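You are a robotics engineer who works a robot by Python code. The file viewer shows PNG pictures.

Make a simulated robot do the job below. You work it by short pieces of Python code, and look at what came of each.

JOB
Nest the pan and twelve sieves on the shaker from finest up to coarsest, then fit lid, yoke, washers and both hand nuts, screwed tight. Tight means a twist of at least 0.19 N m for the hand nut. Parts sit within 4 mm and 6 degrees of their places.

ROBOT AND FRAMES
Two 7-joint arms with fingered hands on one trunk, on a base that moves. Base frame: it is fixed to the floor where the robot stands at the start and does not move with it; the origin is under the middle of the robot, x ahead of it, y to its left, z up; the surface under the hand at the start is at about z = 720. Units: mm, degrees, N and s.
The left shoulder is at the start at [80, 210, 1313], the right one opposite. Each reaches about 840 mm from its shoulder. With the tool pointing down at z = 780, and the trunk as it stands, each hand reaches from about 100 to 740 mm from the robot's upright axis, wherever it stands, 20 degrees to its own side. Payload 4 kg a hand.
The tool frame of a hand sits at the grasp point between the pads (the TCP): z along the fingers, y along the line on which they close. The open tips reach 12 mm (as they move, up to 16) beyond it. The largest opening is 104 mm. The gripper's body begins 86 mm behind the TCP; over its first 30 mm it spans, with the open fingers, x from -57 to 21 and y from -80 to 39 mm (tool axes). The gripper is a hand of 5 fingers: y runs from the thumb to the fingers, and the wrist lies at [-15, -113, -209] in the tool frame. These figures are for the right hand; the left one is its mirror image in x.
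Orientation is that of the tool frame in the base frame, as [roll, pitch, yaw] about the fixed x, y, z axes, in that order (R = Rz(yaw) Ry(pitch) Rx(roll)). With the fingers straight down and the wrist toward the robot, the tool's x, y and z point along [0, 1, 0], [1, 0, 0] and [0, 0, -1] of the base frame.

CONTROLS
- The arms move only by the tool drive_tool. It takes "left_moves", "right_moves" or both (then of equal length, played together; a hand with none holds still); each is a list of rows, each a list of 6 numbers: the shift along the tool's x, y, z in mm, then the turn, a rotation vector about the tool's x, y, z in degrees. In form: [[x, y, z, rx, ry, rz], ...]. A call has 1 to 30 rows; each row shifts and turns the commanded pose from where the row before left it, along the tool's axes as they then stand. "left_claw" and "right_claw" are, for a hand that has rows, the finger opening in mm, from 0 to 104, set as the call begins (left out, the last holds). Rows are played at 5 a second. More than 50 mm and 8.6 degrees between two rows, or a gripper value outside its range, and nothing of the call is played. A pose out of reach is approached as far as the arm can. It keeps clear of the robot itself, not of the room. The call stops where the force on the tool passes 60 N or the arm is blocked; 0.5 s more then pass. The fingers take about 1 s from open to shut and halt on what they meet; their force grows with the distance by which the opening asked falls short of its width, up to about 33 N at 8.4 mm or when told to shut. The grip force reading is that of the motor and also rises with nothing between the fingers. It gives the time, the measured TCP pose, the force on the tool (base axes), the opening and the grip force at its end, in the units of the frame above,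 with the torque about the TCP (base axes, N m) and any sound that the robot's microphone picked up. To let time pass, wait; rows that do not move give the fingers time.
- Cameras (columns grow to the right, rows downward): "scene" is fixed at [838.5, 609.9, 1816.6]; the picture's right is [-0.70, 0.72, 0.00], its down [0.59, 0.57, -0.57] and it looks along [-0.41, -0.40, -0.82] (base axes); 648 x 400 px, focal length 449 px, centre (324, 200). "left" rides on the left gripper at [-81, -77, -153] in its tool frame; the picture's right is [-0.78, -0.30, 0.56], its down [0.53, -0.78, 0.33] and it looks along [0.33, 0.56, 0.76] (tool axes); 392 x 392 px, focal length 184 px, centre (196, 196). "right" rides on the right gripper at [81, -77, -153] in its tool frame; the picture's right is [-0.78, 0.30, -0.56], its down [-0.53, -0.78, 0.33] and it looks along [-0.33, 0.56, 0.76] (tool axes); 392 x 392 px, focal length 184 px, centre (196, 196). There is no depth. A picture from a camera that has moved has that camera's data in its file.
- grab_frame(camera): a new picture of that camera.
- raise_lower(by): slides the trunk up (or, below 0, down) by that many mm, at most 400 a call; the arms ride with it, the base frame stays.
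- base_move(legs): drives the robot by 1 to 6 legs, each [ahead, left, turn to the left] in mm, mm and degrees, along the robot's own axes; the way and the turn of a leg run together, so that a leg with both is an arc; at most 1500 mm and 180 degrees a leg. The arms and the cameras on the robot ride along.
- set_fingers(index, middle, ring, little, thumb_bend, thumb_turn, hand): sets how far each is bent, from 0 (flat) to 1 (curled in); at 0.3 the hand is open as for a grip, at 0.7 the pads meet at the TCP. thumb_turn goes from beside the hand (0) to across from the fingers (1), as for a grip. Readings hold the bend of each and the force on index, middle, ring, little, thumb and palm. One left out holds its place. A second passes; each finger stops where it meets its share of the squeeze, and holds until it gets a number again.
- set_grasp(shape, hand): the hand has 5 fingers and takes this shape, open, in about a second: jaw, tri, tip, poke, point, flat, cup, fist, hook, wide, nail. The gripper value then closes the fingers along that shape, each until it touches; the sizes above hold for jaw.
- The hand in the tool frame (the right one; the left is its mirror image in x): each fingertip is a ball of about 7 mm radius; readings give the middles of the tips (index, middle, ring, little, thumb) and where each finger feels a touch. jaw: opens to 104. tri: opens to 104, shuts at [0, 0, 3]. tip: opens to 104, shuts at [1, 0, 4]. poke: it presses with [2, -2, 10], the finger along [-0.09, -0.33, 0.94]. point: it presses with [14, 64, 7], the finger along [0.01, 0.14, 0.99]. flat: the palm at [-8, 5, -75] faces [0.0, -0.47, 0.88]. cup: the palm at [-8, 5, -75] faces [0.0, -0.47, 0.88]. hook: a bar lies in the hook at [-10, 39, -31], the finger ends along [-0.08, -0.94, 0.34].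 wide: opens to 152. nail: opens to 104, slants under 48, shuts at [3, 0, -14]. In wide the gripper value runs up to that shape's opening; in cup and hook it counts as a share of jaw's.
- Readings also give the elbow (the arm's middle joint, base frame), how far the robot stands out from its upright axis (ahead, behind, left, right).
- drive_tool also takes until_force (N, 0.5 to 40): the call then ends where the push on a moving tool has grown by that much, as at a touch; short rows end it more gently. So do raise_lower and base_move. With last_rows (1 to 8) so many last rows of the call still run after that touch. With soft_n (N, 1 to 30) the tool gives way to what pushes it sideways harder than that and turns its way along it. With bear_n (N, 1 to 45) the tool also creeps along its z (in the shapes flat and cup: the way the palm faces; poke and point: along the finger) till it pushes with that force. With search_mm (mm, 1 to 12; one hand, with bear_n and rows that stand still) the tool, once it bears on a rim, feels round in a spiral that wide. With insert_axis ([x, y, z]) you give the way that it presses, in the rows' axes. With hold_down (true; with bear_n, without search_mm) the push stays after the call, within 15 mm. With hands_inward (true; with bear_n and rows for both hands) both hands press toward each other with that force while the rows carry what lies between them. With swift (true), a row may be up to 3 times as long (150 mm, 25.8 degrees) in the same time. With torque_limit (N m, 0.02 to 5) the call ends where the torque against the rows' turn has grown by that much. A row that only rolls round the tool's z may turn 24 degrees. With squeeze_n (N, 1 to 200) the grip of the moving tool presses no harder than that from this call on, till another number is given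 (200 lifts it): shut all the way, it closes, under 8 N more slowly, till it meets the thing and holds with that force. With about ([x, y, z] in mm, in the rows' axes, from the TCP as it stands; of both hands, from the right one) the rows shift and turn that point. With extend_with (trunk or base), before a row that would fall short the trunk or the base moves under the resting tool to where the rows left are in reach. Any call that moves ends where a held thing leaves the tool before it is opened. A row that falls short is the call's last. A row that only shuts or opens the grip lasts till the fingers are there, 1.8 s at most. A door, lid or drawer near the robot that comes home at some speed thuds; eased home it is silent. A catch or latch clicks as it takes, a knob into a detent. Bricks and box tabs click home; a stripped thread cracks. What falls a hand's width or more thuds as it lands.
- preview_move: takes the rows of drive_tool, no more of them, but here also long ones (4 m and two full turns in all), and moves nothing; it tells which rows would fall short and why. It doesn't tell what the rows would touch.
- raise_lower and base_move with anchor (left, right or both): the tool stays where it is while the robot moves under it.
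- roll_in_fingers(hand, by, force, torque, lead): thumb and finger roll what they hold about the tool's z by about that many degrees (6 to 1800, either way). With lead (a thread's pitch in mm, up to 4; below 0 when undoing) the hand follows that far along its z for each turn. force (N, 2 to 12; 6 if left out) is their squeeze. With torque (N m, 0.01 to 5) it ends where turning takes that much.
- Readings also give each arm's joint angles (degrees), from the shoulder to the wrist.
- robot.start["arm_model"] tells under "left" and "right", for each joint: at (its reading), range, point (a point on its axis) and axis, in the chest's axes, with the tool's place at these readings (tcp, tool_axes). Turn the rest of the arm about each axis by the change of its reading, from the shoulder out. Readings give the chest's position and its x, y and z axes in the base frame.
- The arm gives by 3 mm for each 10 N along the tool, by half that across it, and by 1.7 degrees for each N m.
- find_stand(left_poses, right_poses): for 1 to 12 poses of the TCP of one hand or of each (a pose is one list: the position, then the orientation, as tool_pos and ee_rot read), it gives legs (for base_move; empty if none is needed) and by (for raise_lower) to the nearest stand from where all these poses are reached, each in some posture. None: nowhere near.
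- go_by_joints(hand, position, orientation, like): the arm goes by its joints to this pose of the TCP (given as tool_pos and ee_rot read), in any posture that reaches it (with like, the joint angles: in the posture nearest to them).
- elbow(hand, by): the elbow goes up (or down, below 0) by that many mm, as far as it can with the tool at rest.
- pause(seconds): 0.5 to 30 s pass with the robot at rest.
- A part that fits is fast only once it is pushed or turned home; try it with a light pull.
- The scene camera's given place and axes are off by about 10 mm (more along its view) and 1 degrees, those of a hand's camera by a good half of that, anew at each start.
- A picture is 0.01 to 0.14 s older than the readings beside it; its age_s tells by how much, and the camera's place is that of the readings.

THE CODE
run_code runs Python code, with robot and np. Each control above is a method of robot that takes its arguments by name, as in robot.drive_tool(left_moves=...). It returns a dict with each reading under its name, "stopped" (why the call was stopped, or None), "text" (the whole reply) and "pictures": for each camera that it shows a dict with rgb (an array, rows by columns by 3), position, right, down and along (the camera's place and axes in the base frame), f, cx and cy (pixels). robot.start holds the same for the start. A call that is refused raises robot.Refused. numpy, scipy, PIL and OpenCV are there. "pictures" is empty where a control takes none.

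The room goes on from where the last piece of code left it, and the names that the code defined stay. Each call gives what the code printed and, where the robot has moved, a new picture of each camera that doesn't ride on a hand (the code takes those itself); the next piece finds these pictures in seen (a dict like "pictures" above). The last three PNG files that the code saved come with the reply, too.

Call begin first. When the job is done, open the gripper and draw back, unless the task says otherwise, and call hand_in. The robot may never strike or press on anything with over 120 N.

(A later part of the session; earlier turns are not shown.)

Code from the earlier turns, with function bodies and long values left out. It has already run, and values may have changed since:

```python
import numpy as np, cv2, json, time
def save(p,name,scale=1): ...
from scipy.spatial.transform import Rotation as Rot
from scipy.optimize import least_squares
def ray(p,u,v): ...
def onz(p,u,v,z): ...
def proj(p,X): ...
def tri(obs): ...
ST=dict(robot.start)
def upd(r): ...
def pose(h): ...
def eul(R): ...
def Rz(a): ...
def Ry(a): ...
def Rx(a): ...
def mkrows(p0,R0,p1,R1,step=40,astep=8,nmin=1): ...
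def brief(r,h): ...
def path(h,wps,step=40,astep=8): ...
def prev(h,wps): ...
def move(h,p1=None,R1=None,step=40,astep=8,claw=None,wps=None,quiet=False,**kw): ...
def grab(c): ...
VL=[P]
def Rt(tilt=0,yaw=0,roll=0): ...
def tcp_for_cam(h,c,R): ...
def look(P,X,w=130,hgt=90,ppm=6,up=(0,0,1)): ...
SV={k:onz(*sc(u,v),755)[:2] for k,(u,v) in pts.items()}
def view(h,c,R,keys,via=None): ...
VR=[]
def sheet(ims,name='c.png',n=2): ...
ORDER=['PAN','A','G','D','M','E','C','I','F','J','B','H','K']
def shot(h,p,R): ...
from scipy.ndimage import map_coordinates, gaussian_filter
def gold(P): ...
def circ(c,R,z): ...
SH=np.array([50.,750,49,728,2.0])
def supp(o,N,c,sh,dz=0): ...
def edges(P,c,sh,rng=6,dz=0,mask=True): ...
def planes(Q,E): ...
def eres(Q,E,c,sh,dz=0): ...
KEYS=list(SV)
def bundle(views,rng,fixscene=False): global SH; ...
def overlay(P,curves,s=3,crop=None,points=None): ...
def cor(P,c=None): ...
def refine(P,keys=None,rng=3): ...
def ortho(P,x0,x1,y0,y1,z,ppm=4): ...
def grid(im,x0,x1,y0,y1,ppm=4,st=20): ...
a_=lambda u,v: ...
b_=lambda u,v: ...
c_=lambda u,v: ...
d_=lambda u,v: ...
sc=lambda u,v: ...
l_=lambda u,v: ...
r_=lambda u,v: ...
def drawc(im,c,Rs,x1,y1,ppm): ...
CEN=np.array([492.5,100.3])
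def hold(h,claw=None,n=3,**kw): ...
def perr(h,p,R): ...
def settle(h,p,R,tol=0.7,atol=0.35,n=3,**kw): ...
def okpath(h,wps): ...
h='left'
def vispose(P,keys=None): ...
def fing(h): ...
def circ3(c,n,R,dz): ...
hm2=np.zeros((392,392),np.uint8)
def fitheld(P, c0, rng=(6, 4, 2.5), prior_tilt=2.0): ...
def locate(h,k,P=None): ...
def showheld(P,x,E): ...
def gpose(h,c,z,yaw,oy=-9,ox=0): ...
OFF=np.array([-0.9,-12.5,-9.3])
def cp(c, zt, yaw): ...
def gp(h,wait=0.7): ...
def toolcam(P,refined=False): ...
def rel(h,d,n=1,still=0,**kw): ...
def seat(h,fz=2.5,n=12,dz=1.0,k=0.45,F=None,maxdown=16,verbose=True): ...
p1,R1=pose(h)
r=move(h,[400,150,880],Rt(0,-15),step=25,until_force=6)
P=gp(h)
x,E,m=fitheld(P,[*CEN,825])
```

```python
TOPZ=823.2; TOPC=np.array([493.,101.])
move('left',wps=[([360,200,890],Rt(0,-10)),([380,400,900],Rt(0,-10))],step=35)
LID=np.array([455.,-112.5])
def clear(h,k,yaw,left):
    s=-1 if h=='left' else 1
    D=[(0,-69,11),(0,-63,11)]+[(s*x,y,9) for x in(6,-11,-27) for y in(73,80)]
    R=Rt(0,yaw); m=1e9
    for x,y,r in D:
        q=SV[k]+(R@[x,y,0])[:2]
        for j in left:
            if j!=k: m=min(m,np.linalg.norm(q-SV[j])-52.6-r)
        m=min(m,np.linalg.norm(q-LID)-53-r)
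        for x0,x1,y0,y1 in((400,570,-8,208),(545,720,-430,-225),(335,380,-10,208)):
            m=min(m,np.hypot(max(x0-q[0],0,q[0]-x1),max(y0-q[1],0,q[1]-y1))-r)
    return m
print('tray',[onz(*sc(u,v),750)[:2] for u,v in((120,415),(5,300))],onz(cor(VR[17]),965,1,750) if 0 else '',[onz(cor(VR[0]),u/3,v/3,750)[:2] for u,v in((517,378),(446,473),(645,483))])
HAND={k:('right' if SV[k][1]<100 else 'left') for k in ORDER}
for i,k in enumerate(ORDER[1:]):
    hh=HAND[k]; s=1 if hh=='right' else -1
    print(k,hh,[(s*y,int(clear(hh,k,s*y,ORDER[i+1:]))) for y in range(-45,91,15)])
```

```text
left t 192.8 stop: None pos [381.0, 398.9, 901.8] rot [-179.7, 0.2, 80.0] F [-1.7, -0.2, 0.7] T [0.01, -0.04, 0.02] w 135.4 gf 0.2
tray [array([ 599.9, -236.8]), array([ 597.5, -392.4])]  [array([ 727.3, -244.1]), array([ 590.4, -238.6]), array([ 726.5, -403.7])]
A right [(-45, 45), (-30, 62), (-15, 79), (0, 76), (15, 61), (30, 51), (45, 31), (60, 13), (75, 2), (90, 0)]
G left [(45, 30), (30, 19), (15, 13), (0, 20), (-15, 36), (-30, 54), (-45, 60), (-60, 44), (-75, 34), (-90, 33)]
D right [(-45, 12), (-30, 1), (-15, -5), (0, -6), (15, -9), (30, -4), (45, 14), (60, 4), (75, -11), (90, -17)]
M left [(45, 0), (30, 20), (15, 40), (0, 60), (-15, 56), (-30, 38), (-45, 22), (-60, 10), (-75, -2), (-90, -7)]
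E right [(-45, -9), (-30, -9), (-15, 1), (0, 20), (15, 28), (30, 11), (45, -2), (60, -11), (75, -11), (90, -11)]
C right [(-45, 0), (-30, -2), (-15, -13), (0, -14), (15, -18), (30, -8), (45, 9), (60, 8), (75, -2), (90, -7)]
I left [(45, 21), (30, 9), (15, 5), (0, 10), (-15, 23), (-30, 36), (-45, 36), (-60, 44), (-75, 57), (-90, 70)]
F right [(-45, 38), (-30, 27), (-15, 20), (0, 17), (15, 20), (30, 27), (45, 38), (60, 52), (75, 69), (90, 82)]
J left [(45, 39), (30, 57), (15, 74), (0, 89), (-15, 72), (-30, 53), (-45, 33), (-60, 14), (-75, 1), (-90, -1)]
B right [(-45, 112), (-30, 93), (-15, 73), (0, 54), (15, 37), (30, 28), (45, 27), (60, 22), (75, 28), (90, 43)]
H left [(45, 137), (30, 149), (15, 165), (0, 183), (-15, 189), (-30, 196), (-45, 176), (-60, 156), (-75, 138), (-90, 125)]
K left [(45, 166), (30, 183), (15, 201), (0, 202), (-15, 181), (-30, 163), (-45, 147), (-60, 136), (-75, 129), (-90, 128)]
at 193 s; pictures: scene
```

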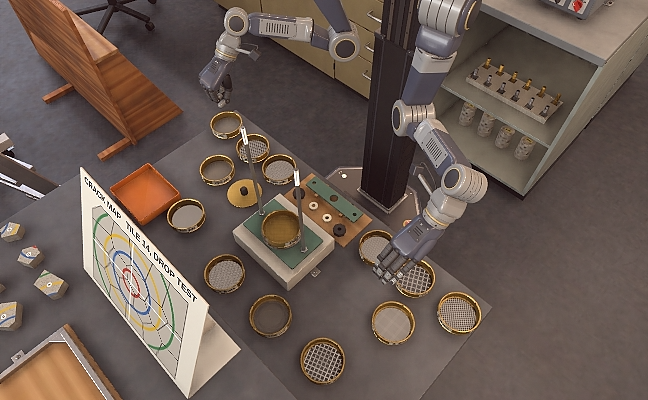

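```python
def clear(h,k,yaw,left):
    s=-1 if h=='left' else 1
    D=[(0,-69,11),(0,-63,11)]+[(s*x,y,9) for x in(6,-11,-27) for y in(73,80)]
    R=Rt(0,yaw); m=1e9
    for x,y,r in D:
        q=SV[k]+(R@[x,y,0])[:2]
        for j in left:
            if j!=k: m=min(m,np.linalg.norm(q-SV[j])-52.6-r)
        m=min(m,np.linalg.norm(q-LID)-53-r)
        for x0,x1,y0,y1 in((400,570,-8,208),(590,730,-405,-236),(335,380,-10,208)):
            m=min(m,np.hypot(max(x0-q[0],0,q[0]-x1),max(y0-q[1],0,q[1]-y1))-r)
    return m
for k in 'DEC': print(k,[(y,int(clear('right',k,y,ORDER[ORDER.index(k):]))) for y in range(-45,76,5)])
def pick(h,k,yaw,z=738):
    s=1 if h=='left' else -1
    if ST[h+'_shape']!='wide': upd(robot.set_grasp(shape='wide',hand=h))
    hold(h,135,n=2,squeeze_n=10); hold(h,124,n=3)
    p,R=gpose(h,SV[k],780,yaw,oy=-3,ox=s)
    assert okpath(h,[(p,R),(p-[0,0,45],R)])
    r=move(h,p,R,step=25,astep=6,quiet=True); assert not r['stopped']
    P=gp(h); SV[k]=locate(h,k,P)
    pv,Rv=toolcam(P,True); pm,Rm=pose(h); pe=(pv*2+pm)/3
    p,R=gpose(h,SV[k],765,yaw,oy=-3,ox=s); print('err',p-pe,pv-pm)
    r=upd(robot.drive_tool(**{h+'_moves':mkrows(pe,Rm,p,R,8,2)}))
    r=rel(h,[0,0,z-765],n=5,until_force=4); brief(r,h); assert not r['stopped']
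    e=z-pose(h)[0][2]
    r=upd(robot.drive_tool(**{h+'_moves':[[0,3,float(-e*0.6),0,0,0]]*1+[[0,2,0,0,0,0],[0]*6]}))
    r=upd(robot.set_fingers(hand=h,index=0.5,middle=0.5,ring=0.5))
    r=hold(h,n=5); F0=np.array(r[h+'_mean force']); print('closed',r[h+'_tool_pos'],F0); fing(h)
    r=rel(h,[0,0,6],n=3,still=4); print('lift',r['stopped'],r[h+'_mean force']); assert not r['stopped']
    r=rel(h,[0,0,12],n=2,still=4); print('lift',r['stopped'],r[h+'_mean force']); fing(h); assert not r['stopped']
    if k in KEYS: KEYS.remove(k)
    return measure(h)
OFFS={'left':np.array([-0.5,-13,-8.5]),'right':np.array([0.5,-13,-8.5])}
def measure(h):
    global OFF,HN
    xs=[]
    for i in range(2):
        P=gp(h,0.5); p1,R1=toolcam(P)
        x,E,m=fitheld(P,p1+R1@OFFS[h],prior_tilt=3); xs.append(np.r_[R1.T@(x[:3]-p1),x[3:]]); print('held',xs[-1],len(E),round(m,2))
    OFF=np.mean(xs,0)[:3]; HN=np.mean(xs,0)[3:]
    save(showheld(P,x,E),'held.png')
    return OFF
h='right'
move(h,[330,-366,830],Rt(0,0))
pick(h,'A',0)
```

```text
D [(-45, 21), (-40, 24), (-35, 19), (-30, 14), (-25, 10), (-20, 7), (-15, 4), (-10, 3), (-5, 2), (0, 3), (5, 4), (10, 7), (15, 10), (20, 14), (25, 19), (30, 24), (35, 29), (40, 31), (45, 25), (50, 18), (55, 11), (60, 4), (65, -1), (70, -6), (75, -11)]
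E [(-45, -9), (-40, -9), (-35, -9), (-30, -4), (-25, 0), (-20, 6), (-15, 12), (-10, 18), (-5, 25), (0, 31), (5, 38), (10, 45), (15, 45), (20, 39), (25, 34), (30, 28), (35, 22), (40, 16), (45, 10), (50, 5), (55, 0), (60, -2), (65, -5), (70, -7), (75, -9)]
C [(-45, 0), (-40, 6), (-35, 2), (-30, -2), (-25, -7), (-20, -11), (-15, -13), (-10, -14), (-5, -13), (0, -14), (5, -16), (10, -18), (15, -18), (20, -16), (25, -13), (30, -8), (35, -3), (40, 3), (45, 9), (50, 15), (55, 11), (60, 8), (65, 5), (70, 0), (75, -2)]
right t 194.0 stop: None pos [331.4, -365.0, 830.8] rot [-179.9, 0.0, 90.1] F [-0.2, 0.8, -0.2] T [0.04, -0.02, 0.01] w 95.8 gf 0.1
locate A [ 321.4 -366.2] shift [-0.1  0.7] 58 0.14
err [  1.1   1.3 -12.1] [-0.   0.2 -0.2]
right t 202.1 stop: None pos [323.2, -363.4, 739.2] rot [-179.8, 0.0, 89.7] F [-0.1, -0.7, 0.3] T [-0.03, -0.01, -0.02] w 123.8 gf 0.1
closed [328.1, -365.0, 738.9] [0.2 0.1 0.2]
  ff [3.1, 1.8, 3.6, 0.0, 8.9, 0.1] tips [[5.5, 42.5, 3.8], [-10.2, 42.6, 3.2], [-27.7, 37.3, 0.9], [-42.8, 66.8, -26.7], [1.8, -70.0, -5.5]] w 98.4
   right_touch [[4.9, 38.2, 4.0], [-10.0, 37.1, 3.2], [-25.7, 32.9, 0.1], None, [0.3, -64.5, -10.0]]
lift None [-0.09, 0.02, -1.46]
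lift None [-0.25, -0.16, -0.79]
  ff [3.4, 1.7, 3.9, 0.1, 8.7, 0.1] tips [[5.5, 42.5, 3.8], [-10.2, 42.6, 3.2], [-28.0, 37.9, 1.7], [-42.8, 66.8, -26.7], [1.8, -70.0, -5.5]] w 98.4
   right_touch [[5.3, 38.1, 4.5], [-10.3, 37.8, 2.2], [-25.2, 33.7, 1.5], None, [0.3, -64.0, -10.1]]
held [ -2.4 -11.9  -9.8   0.7  -1.7] 63 0.15
held [ -2.4 -11.9  -9.9   0.9  -1.9] 65 0.12
at 209 s; pictures: scene, held.png
```

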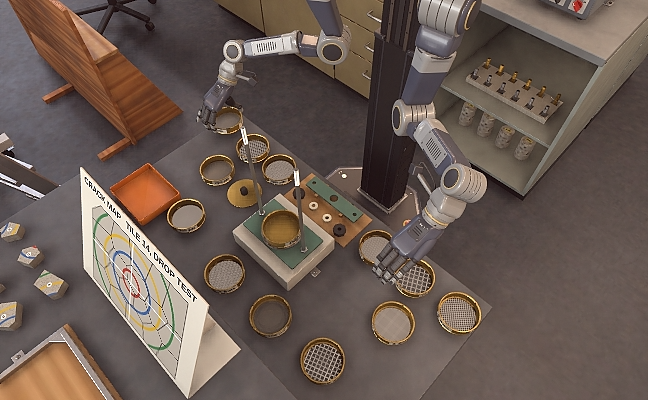

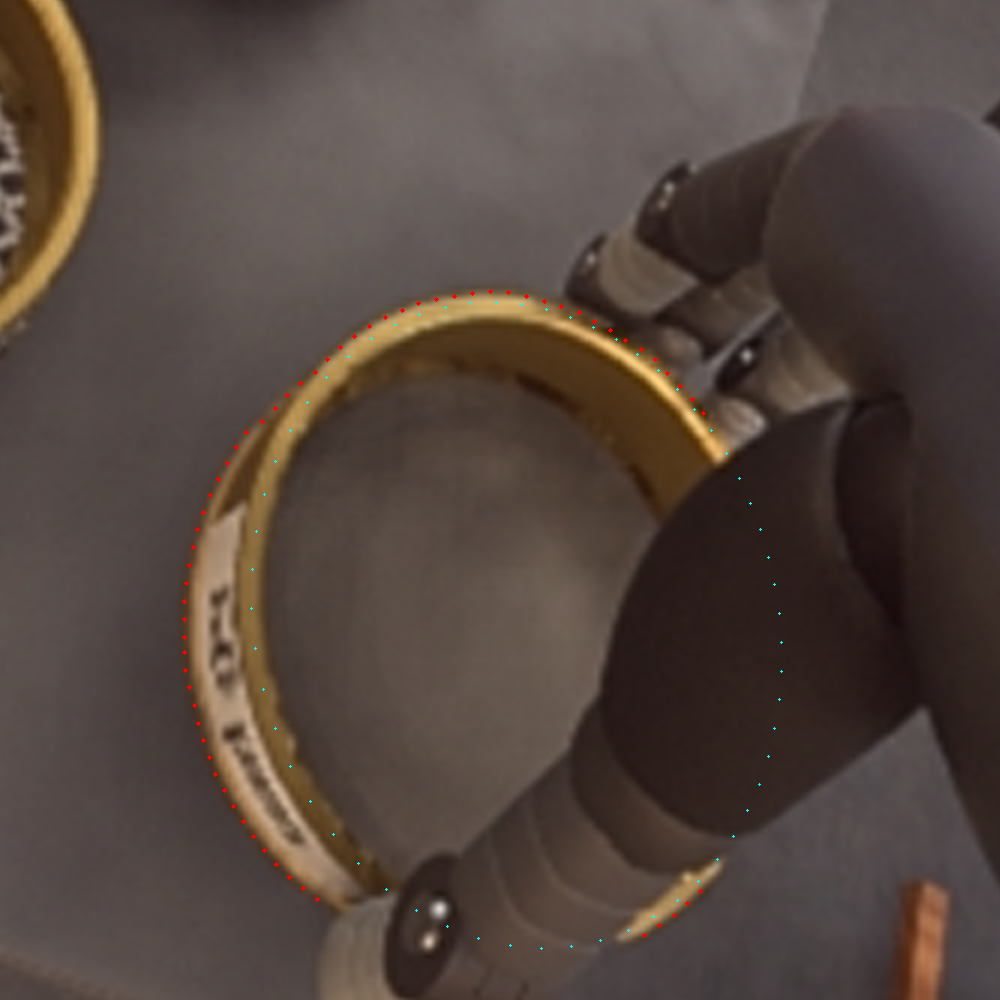

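```python
p1,R1=pose(h); c0=(p1+R1@OFF)[:2]
zt=880
wps=[cp(c0,zt,0),cp([360,-150],zt,15),cp([365,20],zt,20),cp([385,101],zt,10),cp(TOPC,zt,10),cp(TOPC,845,10)]
print(ST['right_elbow'],ST['right_joint angles']); print(okpath(h,wps))
```

```text
[39.2, -140.0, 1025.0] [62.5, -11.8, -8.5, 87.3, 33.3, -57.0, -68.0]
True
at 209 s; pictures: scene
```

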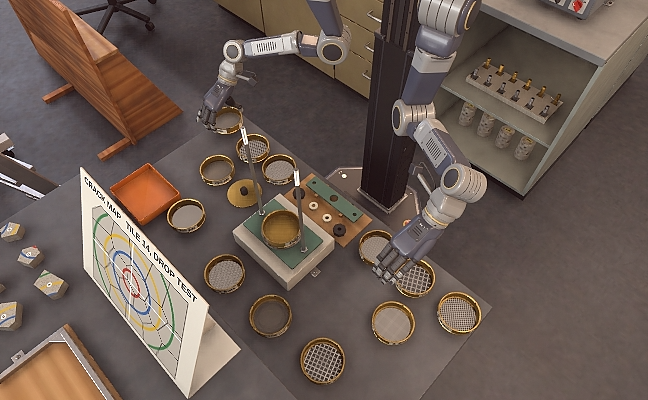

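```python
r=move(h,wps=wps[:4],step=22,astep=5); fing(h); print(ST['right_elbow'],ST['right_joint angles'])
assert not r['stopped']
P=gp(h); refine(P); pv,Rv=toolcam(P,True); print(pv,pose(h)[0],wps[3][0])
x,E,m=fitheld(P,[*TOPC,TOPZ]); print('top',x,len(E),m)
save(overlay(P,[circ(TOPC,50.6,TOPZ+1.5)[::2]]),'r.png')
```

```text
right t 216.7 stop: None pos [393.7, 106.6, 871.4] rot [179.5, -0.2, 99.9] F [0.2, -0.1, -1.8] T [0.01, -0.01, -0.01] w 98.3 gf 8.0
  ff [3.2, 1.6, 3.9, 0.1, 8.3, 0.0] tips [[7.5, 43.0, 4.2], [-10.2, 42.6, 3.2], [-28.0, 37.9, 1.7], [-42.8, 66.8, -26.7], [1.8, -70.0, -5.5]] w 98.3
   right_touch [[5.0, 37.9, 4.0], [-10.1, 37.4, 2.4], [-24.9, 32.8, 1.7], None, [0.4, -64.2, -9.4]]
[180.2, -204.3, 1028.5] [-11.2, 21.2, -57.6, 84.4, -14.6, -76.4, 61.2]
[393.6 107.  869.9] [393.8 106.6 871.3] [396.3 105.5 870.2]
Traceback (most recent call last):
  File "code41", line 5, in <module>
    x,E,m=fitheld(P,[*TOPC,TOPZ]); print('top',x,len(E),m)
          ~~~~~~~^^^^^^^^^^^^^^^^
  File "code26", line 19, in fitheld
    s=least_squares(f,x,loss='cauchy',f_scale=0.5); x=s.x
  File "code26", line 16, in f
    N,nn=planes(Q,E);o=Q['position'];dn=N@n;nr=np.sqrt(1-dn**2);b=N@(x[:3]-o)
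         ~~~~~~^^^^^
  File "code17", line 55, in planes
    x=(E[:,0]-Q['cx'])/Q['f'];y=(E[:,1]-Q['cy'])/Q['f']
       ~^^^^^
TypeError: 'NoneType' object is not subscriptable
at 217 s; pictures: scene
```

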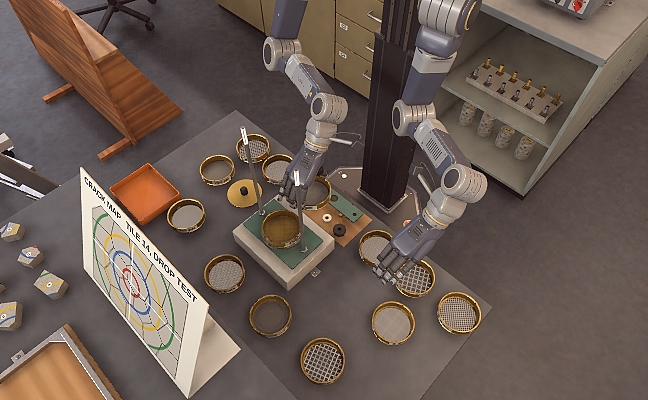

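```python
PITCH=22.
def est(h,n=1):
    P=gp(h); refine(P); pv,Rv=toolcam(P,True); pm,Rm=pose(h)
    return (pv*1.2+pm)/2.2,Rm,P
def align(h,p,R,tol=0.7,n=3):
    for i in range(n):
        pe,Rm,P=est(h); e=p-pe; a=np.degrees(Rot.from_matrix(R@Rm.T).as_rotvec()); print('  align err',e,a)
        if np.abs(e[:2]).max()<tol and abs(e[2])<2 and np.abs(a).max()<0.5: break
        R2=R if np.abs(a).max()>0.35 else Rm
        upd(robot.drive_tool(**{h+'_moves':mkrows(pe,Rm,pe+e*0.85,R2,5,1)+[[0]*6]}))
    return P
def over(h,yaw):
    zs=TOPZ+PITCH
    r=move(h,*cp(TOPC,zs+28,yaw),step=15,astep=3,quiet=True,until_force=3); assert not r['stopped']
    r=move(h,*cp(TOPC,zs+14,yaw),step=6,quiet=True,until_force=3); assert not r['stopped']
    return align(h,*cp(TOPC,zs+14,yaw))
def lower(h):
    zs=TOPZ+PITCH
    r=hold(h,n=4); Ff=np.array(r[h+'_mean force']); print('  free',Ff)
    r=rel(h,[0,0,-6],n=3,until_force=2); r=hold(h,n=4)
    F=seat(h,n=26,dz=1.3,fz=2.0,maxdown=15)
    pe,Rm,P=est(h); c=pe+Rm@OFF; print('seated centre',c,'rise',round(c[2]-TOPZ,1),'F',F); fing(h)
    return c,P
P=over(h,10)
c,P=lower(h)
save(overlay(P,[circ(TOPC,50.6,TOPZ+1.5)[::2],circ(TOPC,50.6,TOPZ+PITCH+1.5)[::2]],s=5)[600:1600,400:1400],'r.png')
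```

```text
align err [-1.   0.5  0.2] [-0.   0.2  0. ]
  align err [-0.4  0.1  0.6] [-0.   0.2  0. ]
  free [-0.3  0.1 -1.1]
   [ 0.   0.  -1.3] [504.1, 107.1, 841.6] [ 0.1 -0.1 -1.2] [-0.01, -0.01, 0.04] [3.2, 1.6, 3.8, 0.0, 8.3]
   [ 0.  -0.  -1.3] [505.1, 104.7, 840.2] [ 0.4 -0.1 -0.5] [0.0, 0.0, -0.02] [3.1, 1.6, 3.9, 0.0, 8.4]
   [ 0.  -0.  -1.3] [504.5, 105.1, 839.2] [-0.1 -0.3 -1.1] [-0.04, 0.0, 0.0] [3.3, 1.6, 4.1, 0.0, 8.5]
   [-0.  -0.  -1.3] [504.2, 104.7, 838.8] [ 0.4  0.1 -0.2] [-0.03, -0.02, -0.03] [3.3, 1.7, 4.0, 0.0, 8.4]
   [ 0.   0.  -1.3] [505.2, 103.9, 838.5] [-0.6 -0.5  1.9] [0.0, -0.05, 0.0] [3.2, 1.5, 3.9, 0.0, 9.1]
   [-0.3 -0.2 -1.3] [505.2, 104.2, 838.2] [-0.6 -1.9  5.1] [-0.01, 0.04, 0.01] [3.0, 1.7, 4.4, 0.0, 9.7]
   [-0.2 -0.9  0.5] [505.1, 104.0, 838.3] [ 0.  -0.3  3.5] [-0.07, 0.01, 0.02] [3.2, 1.7, 4.4, 0.0, 9.1]
seated centre [492.7 100.3 847.9] rise 24.7 F [ 0.  -0.3  3.5]
  ff [3.1, 1.8, 4.4, 0.0, 9.1, 0.0] tips [[7.5, 43.0, 4.2], [-10.2, 42.6, 3.2], [-28.0, 37.9, 1.7], [-42.8, 66.8, -26.7], [0.9, -69.9, -4.4]] w 98.3
   right_touch [[4.6, 37.6, 3.4], [-10.0, 37.7, 3.3], [-25.5, 34.9, 0.9], None, [-1.0, -64.4, -9.3]]
at 237 s; pictures: scene, r.png
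```

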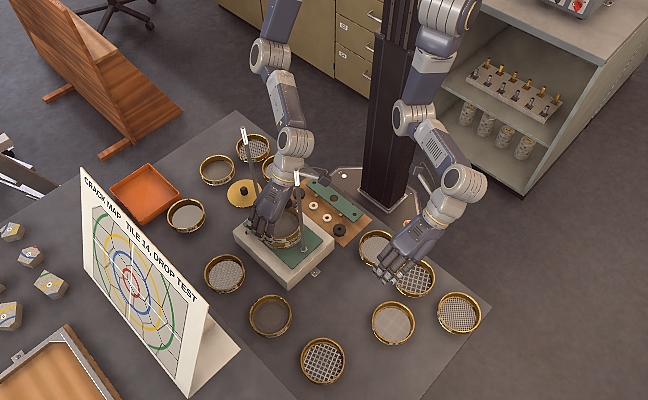

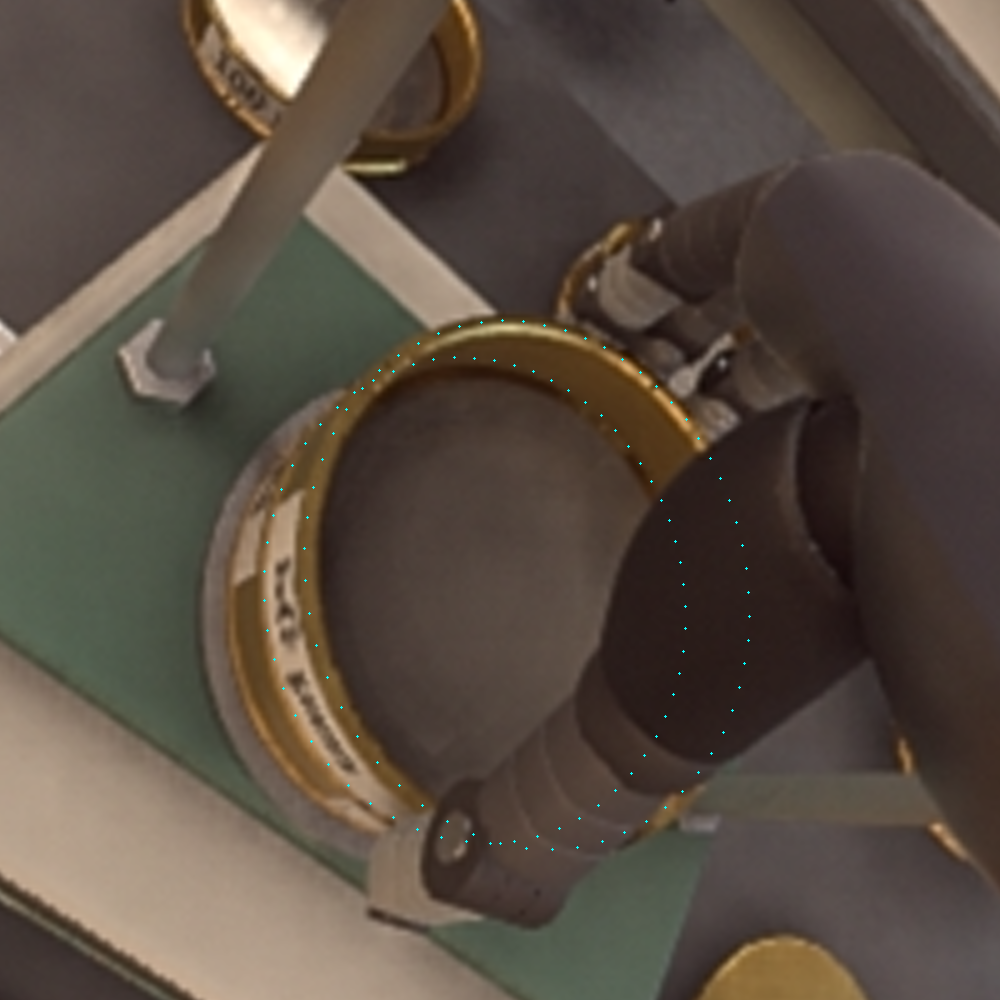

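```python
def release(h,back=135):
    rel(h,[0,0,0.8],still=1)
    r=hold(h,138,n=5); print('  open',r[h+'_mean force'],r[h+'_finger forces'])
    p1,R1=pose(h)
    r=rel(h,[0,0,20],n=3,until_force=4); assert not r['stopped']
    r=rel(h,[0,0,22],n=1); assert not r['stopped']
    r=rel(h,[-back,0,0],n=6); assert not r['stopped']
release(h)
r=move(h,wps=[([360,-60,900],Rt(0,20)),([380,-230,880],Rt(0,30))],step=35)
def sideview(h,z,name='c.png'):
    if h=='left': R=Rt(30,-35); c=[290,300,z+70]
    else: R=Rt(30,35); c=[290,-100,z+70]
    t=tcp_for_cam(h,c,R); print(t); return t,R
t,R=sideview('left',835); print(okpath('left',[(t,R)]))
```

```text
open [-0.14, 0.02, 0.7] [0.0, 0.0, 0.0, 0.1, 0.1, 0.0]
right t 245.4 stop: None pos [374.8, -228.4, 879.7] rot [180.0, 0.2, 120.0] F [-0.1, -0.1, -0.1] T [0.0, -0.01, 0.0] w 138.7 gf 0.1
[453.6 284.7 811. ]
True
at 245 s; pictures: scene
```

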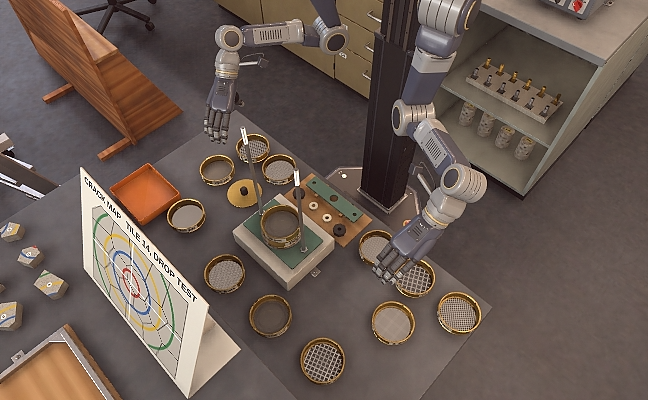

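```python
t=t+[-10,10,20]
move('left',t,R,step=30)
P=gp('left'); refine(P)
x,E,m=fitheld(P,[*TOPC,TOPZ+23]); print('top',x,len(E),m)
save(look(cor(P),[*CEN,825],w=170,hgt=130,ppm=6),'c.png')
save(overlay(P,[circ(TOPC,50.6,TOPZ+1.5)[::2],circ(TOPC,50.6,TOPZ+23+1.5)[::2]],s=3),'l.png')
```

```text
left t 246.9 stop: None pos [439.5, 294.3, 831.6] rot [149.9, -0.3, 55.0] F [0.5, -0.5, -0.4] T [0.02, 0.01, -0.01] w 135.4 gf 0.1
top [495.6  98.  846.7  -0.3   0.2] 39 0.24946022268160956
at 248 s; pictures: scene, c.png, l.png
```

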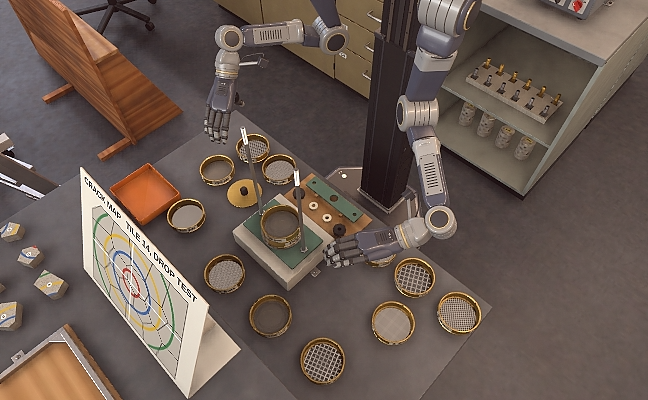

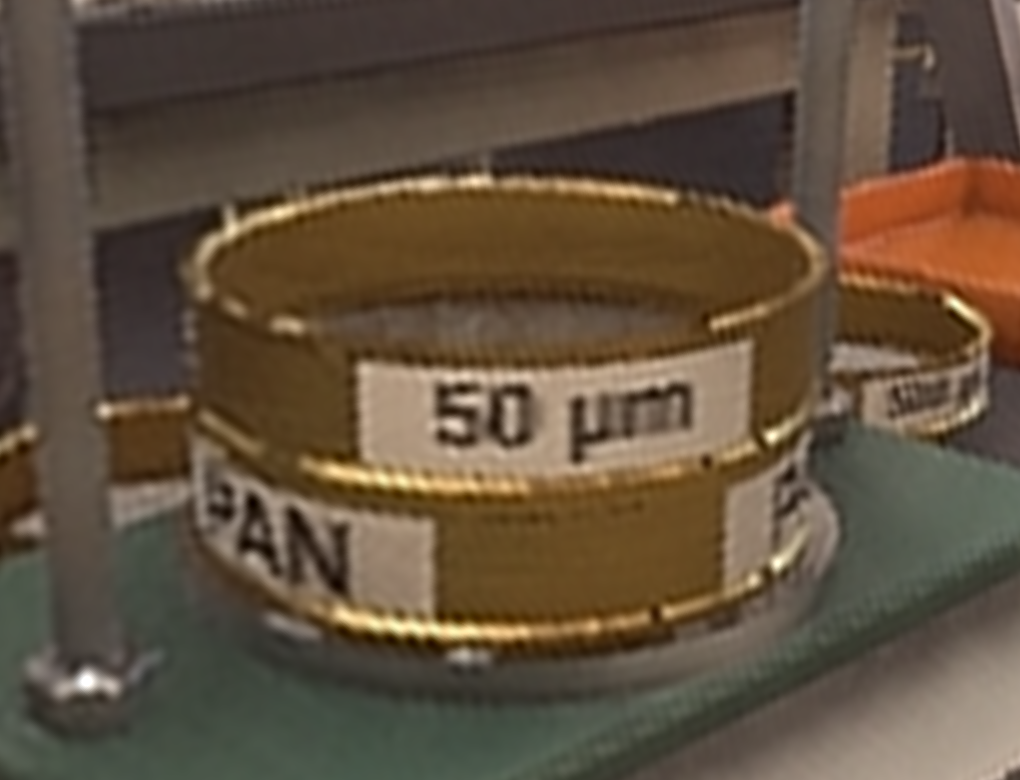

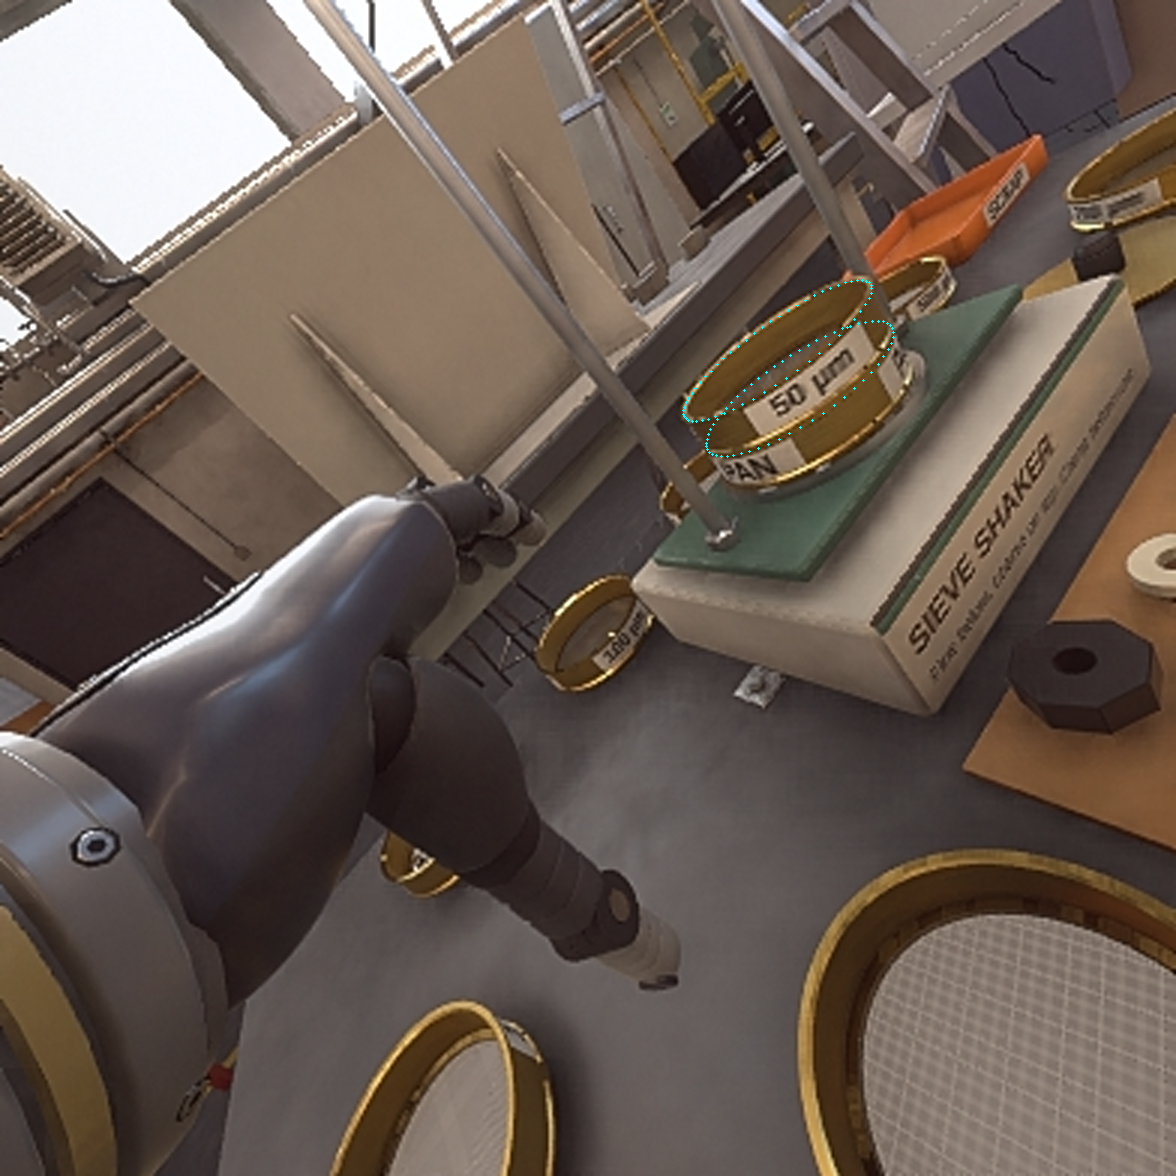

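```python
TOPZ=846.4; PITCH=23.
RODS=np.array([[492.5,182.4],[492.5,18.4]])
def rodclear(h,p,R,held=True):
    s=1 if h=='right' else -1; m=1e9
    S=[((81,-77,-153),25)]+[((81-96*t,-77-36*t,-153-56*t),15) for t in(.25,.5,.75)]+[((-15,-30-83*t,-100-109*t),43+7*t) for t in(0,.25,.5,.75,1)]
    S+=[((x,y,z),10) for x in(-48,17) for y,z in((-20,-100),(0,-90),(20,-80),(40,-60))]+[((x,y,-10),9) for x in(6,-11,-27,-44) for y in(55,72)]+[((0,-78,-15),13)]
    if held:S+=[((0,-12,0),53)]
    for q,r in S:
        X=p+R@(np.array(q,float)*[s,1,1])
        if X[2]-r<1137: m=min(m,np.linalg.norm(RODS-X[:2],axis=1).min()-r-4)
    return m
def pathclear(h,wps,held=True):
    p,R=pose(h); out=[]
    for p1,R1 in wps:
        rv=Rot.from_matrix(R.T@R1).as_rotvec(); p1=np.array(p1,float)
        out.append(int(min(rodclear(h,p+(p1-p)*t,R@Rot.from_rotvec(rv*t).as_matrix(),held) for t in np.linspace(0,1,25)))); p,R=p1,R1
    return out
def go(h,wps,held=False,minc=12,step=30,astep=6,**kw):
    c=pathclear(h,wps,held); print('  clearance',c); assert min(c)>=minc
    assert okpath(h,wps)
    r=move(h,wps=wps,step=step,astep=astep,**kw); print('  elbow',ST[h+'_elbow']); assert not r['stopped']; return r
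go('left',[([450,400,860],Rt(0,-35))])
r=upd(robot.raise_lower(by=-170,anchor='both')); print(r['stopped'],r['chest position'],r['left_tool_pos'],r['right_tool_pos'],r['left_elbow'],r['right_elbow'])
wps=[([620,380,840],Rt(0,-45)),gpose('left',SV['G'],800,-45,oy=-3),gpose('left',SV['G'],735,-45)]
print(pathclear('left',wps,False),okpath('left',wps))
```

```text
clearance [61]
left t 249.3 stop: None pos [448.5, 399.3, 859.2] rot [179.9, 0.4, 54.9] F [0.2, -0.3, 0.3] T [-0.02, 0.01, -0.01] w 135.4 gf 0.0
  elbow [192.9, 229.6, 1035.5]
None [1.7, 0.5, 1142.6] [450.3, 397.8, 859.6] [375.4, -228.0, 881.3] [227.0, 279.6, 889.3] [117.7, -229.9, 847.9]
[155, 43, 43] True
at 252 s; pictures: scene
```

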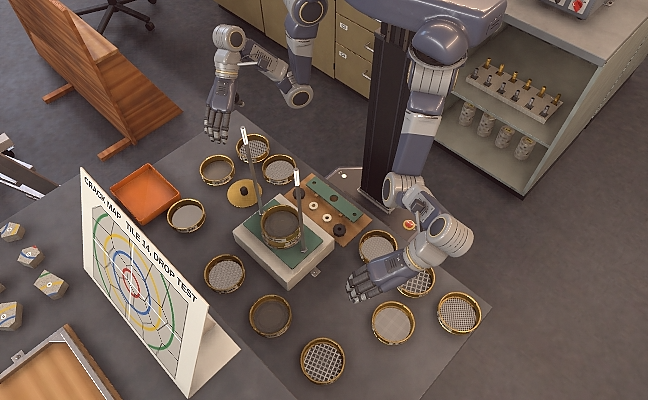

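```python
h='left'
go(h,wps[:2])
pick(h,'G',-45); print(ST[h+'_elbow'])
```

```text
clearance [155, 43]
left t 255.4 stop: None pos [662.6, 230.5, 799.1] rot [-179.8, -0.1, 45.2] F [1.4, 0.3, 0.0] T [0.01, 0.0, 0.0] w 135.4 gf 0.1
  elbow [308.7, 239.0, 952.0]
locate G [659.2 230.9] shift [-0.8 -0.6] 56 0.11
err [  0.2   0.6 -16.6] [-1.3 -0.9  0.7]
left t 261.5 stop: None pos [659.0, 229.2, 738.4] rot [-179.9, 0.2, 45.1] F [-0.1, 0.2, 0.8] T [0.02, -0.02, 0.0] w 123.3 gf 0.0
closed [664.3, 224.7, 738.1] [ 0.1 -0.4  0.1]
  ff [2.6, 3.4, 2.3, 0.0, 8.4, 0.0] tips [[-5.6, 43.8, 4.8], [11.2, 43.4, 3.0], [28.3, 38.3, 0.5], [43.4, 65.6, -26.3], [-1.9, -70.3, -4.0]] w 99.6
   left_touch [[-6.5, 37.9, 5.0], [8.6, 39.1, 2.9], [25.6, 32.1, 0.2], None, [-1.7, -63.1, -12.4]]
lift None [-0.14, -0.06, -1.0]
lift None [-0.12, -0.18, -0.78]
  ff [2.7, 3.3, 2.3, 0.0, 7.9, 0.0] tips [[-6.5, 43.7, 5.4], [11.2, 43.4, 3.0], [28.3, 38.3, 0.5], [43.4, 65.6, -26.3], [-1.9, -70.3, -4.0]] w 99.6
   left_touch [[-6.0, 39.2, 5.1], [9.3, 38.7, 2.8], [25.8, 33.2, 0.6], None, [-1.6, -62.3, -12.0]]
held [  2.5 -12.   -8.3   5.1   3.9] 53 0.09
held [  2.5 -12.   -8.4   5.7   3.9] 49 0.12
[304.4, 236.7, 946.4]
at 269 s; pictures: scene, held.png
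```

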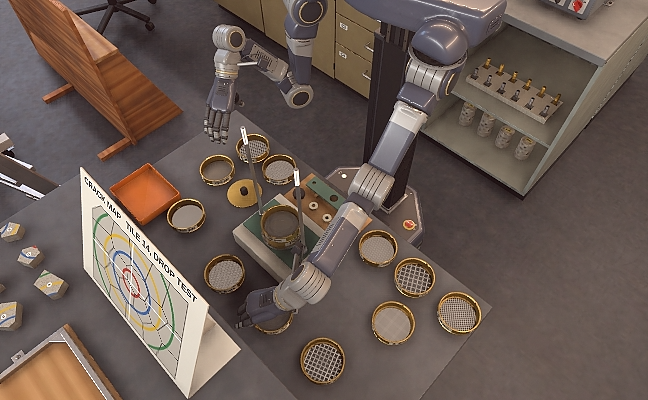

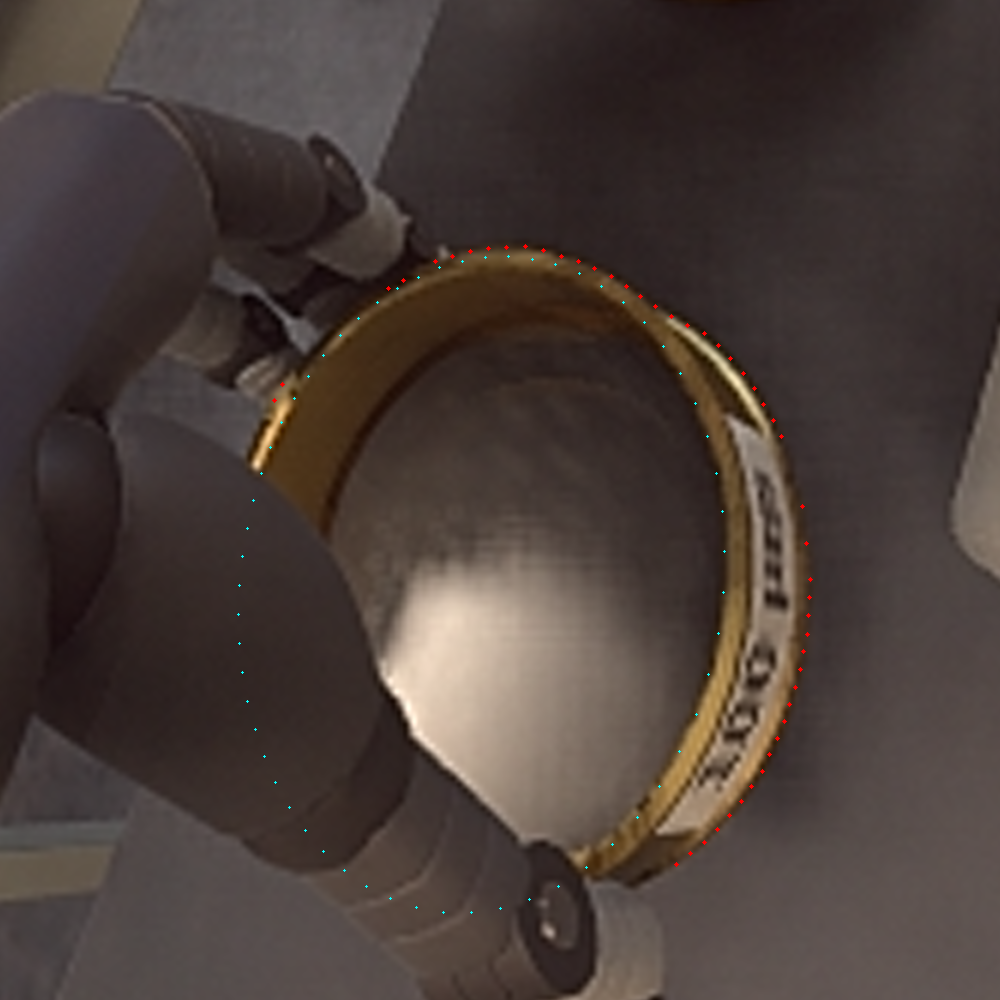

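```python
HM2={'left':hm2,'right':np.roll(np.roll(hm2[:,::-1],-14,0),-10,1)}
RI=2.0
def inner_edges(P,x,rng=4):
    Q=cor(P); n=np.array([x[3],x[4],57.3]); X=circ3(x[:3],n,SH[0]-RI,0); uv=proj(Q,X)
    c=proj(Q,x[:3])[0]; tg=np.roll(uv,-1,0)-np.roll(uv,1,0); nn=np.stack([tg[:,1],-tg[:,0]],1); nn/=np.linalg.norm(nn,axis=1)[:,None]
    nn*=np.sign(((uv-c)*nn).sum(1))[:,None]
    d=(Q['position']-x[:3])[:2]; d/=np.linalg.norm(d); near=((X-x[:3])[:,:2]@d)/48>0.55
    g=gold(P); out=[]; t=np.arange(-rng-2,rng+2.01,.25)
    for pp,m in zip(uv[near],nn[near]):
        q=pp-t[:,None]*m
        if q.min()<1 or q.max()>390 or HM2[P['cam']][int(pp[1]),int(pp[0])]: continue
        pr=map_coordinates(g,[q[:,1]-.5,q[:,0]-.5],order=1); s_=np.where(pr[12:]<0.3,pr[:-12]-pr[12:],-1); j=np.argmax(s_)
        if s_[j]<0.25: continue
        seg=pr[j:j+13]; mid=(seg[0]+seg[-1])/2; kk=np.argmax(seg<mid)
        if kk==0: continue
        tt=t[j+kk-1]+.25*(seg[kk-1]-mid)/(seg[kk-1]-seg[kk]); out.append(np.r_[pp-tt*m,m])
    return np.array(out) if len(out)>5 else None
def ires(Q,E,x):
    n=np.array([x[3],x[4],57.3]);n/=np.linalg.norm(n); N,nn=planes(Q,E);o=Q['position'];dn=N@n
    return N@(x[:3]-o)+SH[0]*np.sqrt(1-dn**2)-RI
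for cam,VV,ks in(('left',VL,'MIJK'),('right',VR,'ACD')):
    rs=[]
    for P_ in VV:
        for k in ks:
            x=np.r_[SV[k],SH[1],0,0]; Q=cor(P_); v=Q['position']-x[:3]
            if np.linalg.norm(v)>300 or np.hypot(*v[:2])<80 or (-v)@Q['along']<80: continue
            E=inner_edges(P_,x)
            if E is not None: rs.append(np.median(ires(Q,E,x)))
    print(cam,np.round(rs,1),np.median(rs))
```

```text
left [-2.5 -0.8 -2.4 -2.5 -2.6 -0.3 -0.4 -1.9  0.5  0.8  0.4  0.9  0.5  0.8  0.7  0.6  0.7  1.   0.9] 0.4536039580813451
right [ 0.  -1.8 -1.7 -0.5 -0.5 -2.  -1.4 -0.2 -0.5  1.2  1.4  1.9  1.5  2.   0.4  1.8  2.1] 0.021413476571868983
at 269 s; pictures: none, as the robot has not moved
```

```python
INN={}
for cam,VV,ks in(('left',VL,'MIJKG'),('right',VR,'ACDE')):
    A=[];b=[];el=[]
    for P_ in VV:
        for k in ks:
            x=np.r_[SV[k],SH[1],0,0]; Q=cor(P_); v=Q['position']-x[:3]
            if np.linalg.norm(v)>330 or np.hypot(*v[:2])<80 or (-v)@Q['along']<80: continue
            E=inner_edges(P_,x)
            if E is not None:
                N,nn=planes(Q,E); r_s=ires(Q,E,x); e=np.degrees(np.arccos(np.hypot(N[:,0],N[:,1]))); el.append((round(90-np.median(e)),k,round(float(np.median(r_s)),1)))
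    print(cam,sorted(el))
Q=cor(P:=gp('left')); p1,R1=toolcam(P)
x,E,m=fitheld(P,p1+R1@OFFS['left'],prior_tilt=3); Ei=inner_edges(P,x); N,_=planes(Q,Ei); print(x,np.round(ires(Q,Ei,x),1),90-np.median(np.degrees(np.arccos(np.hypot(N[:,0],N[:,1])))))
```

```text
left [(33, 'G', -0.6), (39, 'J', -2.6), (41, 'G', -1.5), (45, 'M', -2.5), (46, 'I', -2.5), (48, 'K', -1.9), (49, 'K', -2.4), (49, 'K', -0.3), (51, 'J', -0.8), (54, 'M', -0.4), (57, 'I', -2.4), (62, 'M', 0.1), (67, 'I', 0.5), (69, 'I', 0.7), (70, 'I', 0.7), (70, 'I', 1.0), (70, 'M', 0.4), (71, 'K', 0.8), (73, 'K', 0.9), (80, 'M', 0.4), (81, 'J', 0.6), (81, 'K', 0.9), (81, 'M', 0.1), (81, 'M', 0.5), (82, 'K', 0.8), (83, 'M', 0.8)]
right [(32, 'A', -1.8), (37, 'D', -2.4), (40, 'A', -1.8), (44, 'C', -1.7), (45, 'A', -1.4), (52, 'A', 0.0), (52, 'D', -2.0), (55, 'C', -0.5), (55, 'D', -0.5), (56, 'C', -0.5), (56, 'C', -0.2), (57, 'E', 0.1), (58, 'E', 0.2), (67, 'C', -0.2), (68, 'D', 1.5), (70, 'C', 0.4), (71, 'A', 1.9), (71, 'D', 1.8), (73, 'D', 2.1), (73, 'E', -0.9), (77, 'A', 2.0), (83, 'C', 1.2), (84, 'C', 1.4)]
[657.  234.9 766.3   3.9   2.9] [-0.4  0.1  0.1  0.1  0.2  0.1  0.2 -0.   0.1  0.   0.   0.  -0.   0.  -0.2 -0.2 -0.1 -0.1  0.1  0.1 -0.1  0.1  0.3  0.2  0.6  0.4  0.9  1.6] 70.74088119223308
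at 270 s; pictures: scene
```

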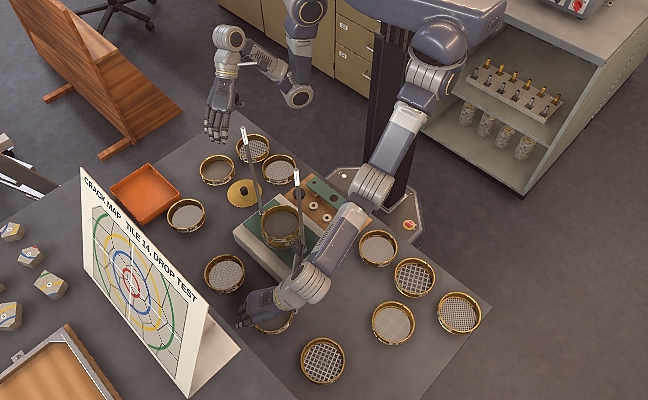

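```python
IOFF={'left':0.7,'right':1.8}
def fitheld2(P,c0,prior_tilt=4):
    x,E,m=fitheld(P,c0,prior_tilt=3); Q=cor(P)
    for it in range(2):
        Ei=inner_edges(P,x)
        if Ei is None: return x,E,m
        def f(x):
            n=np.array([x[3],x[4],57.3]);n/=np.linalg.norm(n)
            N,nn=planes(Q,E);o=Q['position'];dn=N@n;nr=np.sqrt(1-dn**2);b=N@(x[:3]-o)
            s=np.maximum(b+SH[0]*nr,b+dn*(SH[3]-SH[1])+SH[2]*nr)+SH[4]
            return np.r_[s,ires(Q,Ei,x)-IOFF[P['cam']],x[3:]/prior_tilt]
        s=least_squares(f,x,loss='cauchy',f_scale=0.5); x=s.x
    return x,np.vstack([E,Ei]),np.median(abs(s.fun))
def measure(h):
    global OFF,HN
    xs=[]
    for i in range(3):
        P=gp(h,0.5); p1,R1=toolcam(P)
        x,E,m=fitheld2(P,p1+R1@OFFS[h]); n=np.array([x[3],x[4],57.3]); xs.append(np.r_[R1.T@(x[:3]-p1),R1.T@n]); print('held',xs[-1],len(E),round(m,2))
    xm=np.median(xs,0); OFF=xm[:3]; HN=xm[3:]/np.linalg.norm(xm[3:])
    save(showheld(P,x,E),'held.png')
    return OFF
def cp(c,zt,yaw,gain=0.8):
    R=Rt(0,yaw); n=R@HN; R=Rot.from_rotvec(np.cross(n,[0,0,1])*gain).as_matrix()@R
    return np.array([c[0],c[1],zt])-R@OFF,R
measure('left')
p1,R1=pose(h); c0=(p1+R1@OFF)[:2]; zt=TOPZ+PITCH+28
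wps=[cp(c0,800,-45),cp([620,370],zt-30,-45),cp([400,330],zt,-30),cp([365,200],zt,-15),cp([380,101],zt,-10)]
print(pathclear(h,wps+[cp(TOPC,zt,-10)]),okpath(h,wps+[cp(TOPC,zt,-10),cp(TOPC,zt-30,-10)]))
```

```text
held [  2.1 -12.4  -9.4   2.4  -0.2 -57.3] 77 0.15
held [  2.1 -12.2  -8.7   3.1  -0.4 -57.3] 79 0.19
held [  2.2 -12.   -8.1   3.4  -0.4 -57.3] 78 0.19
[35, 35, 87, 30, 16, 23] True
at 272 s; pictures: scene, held.png
```

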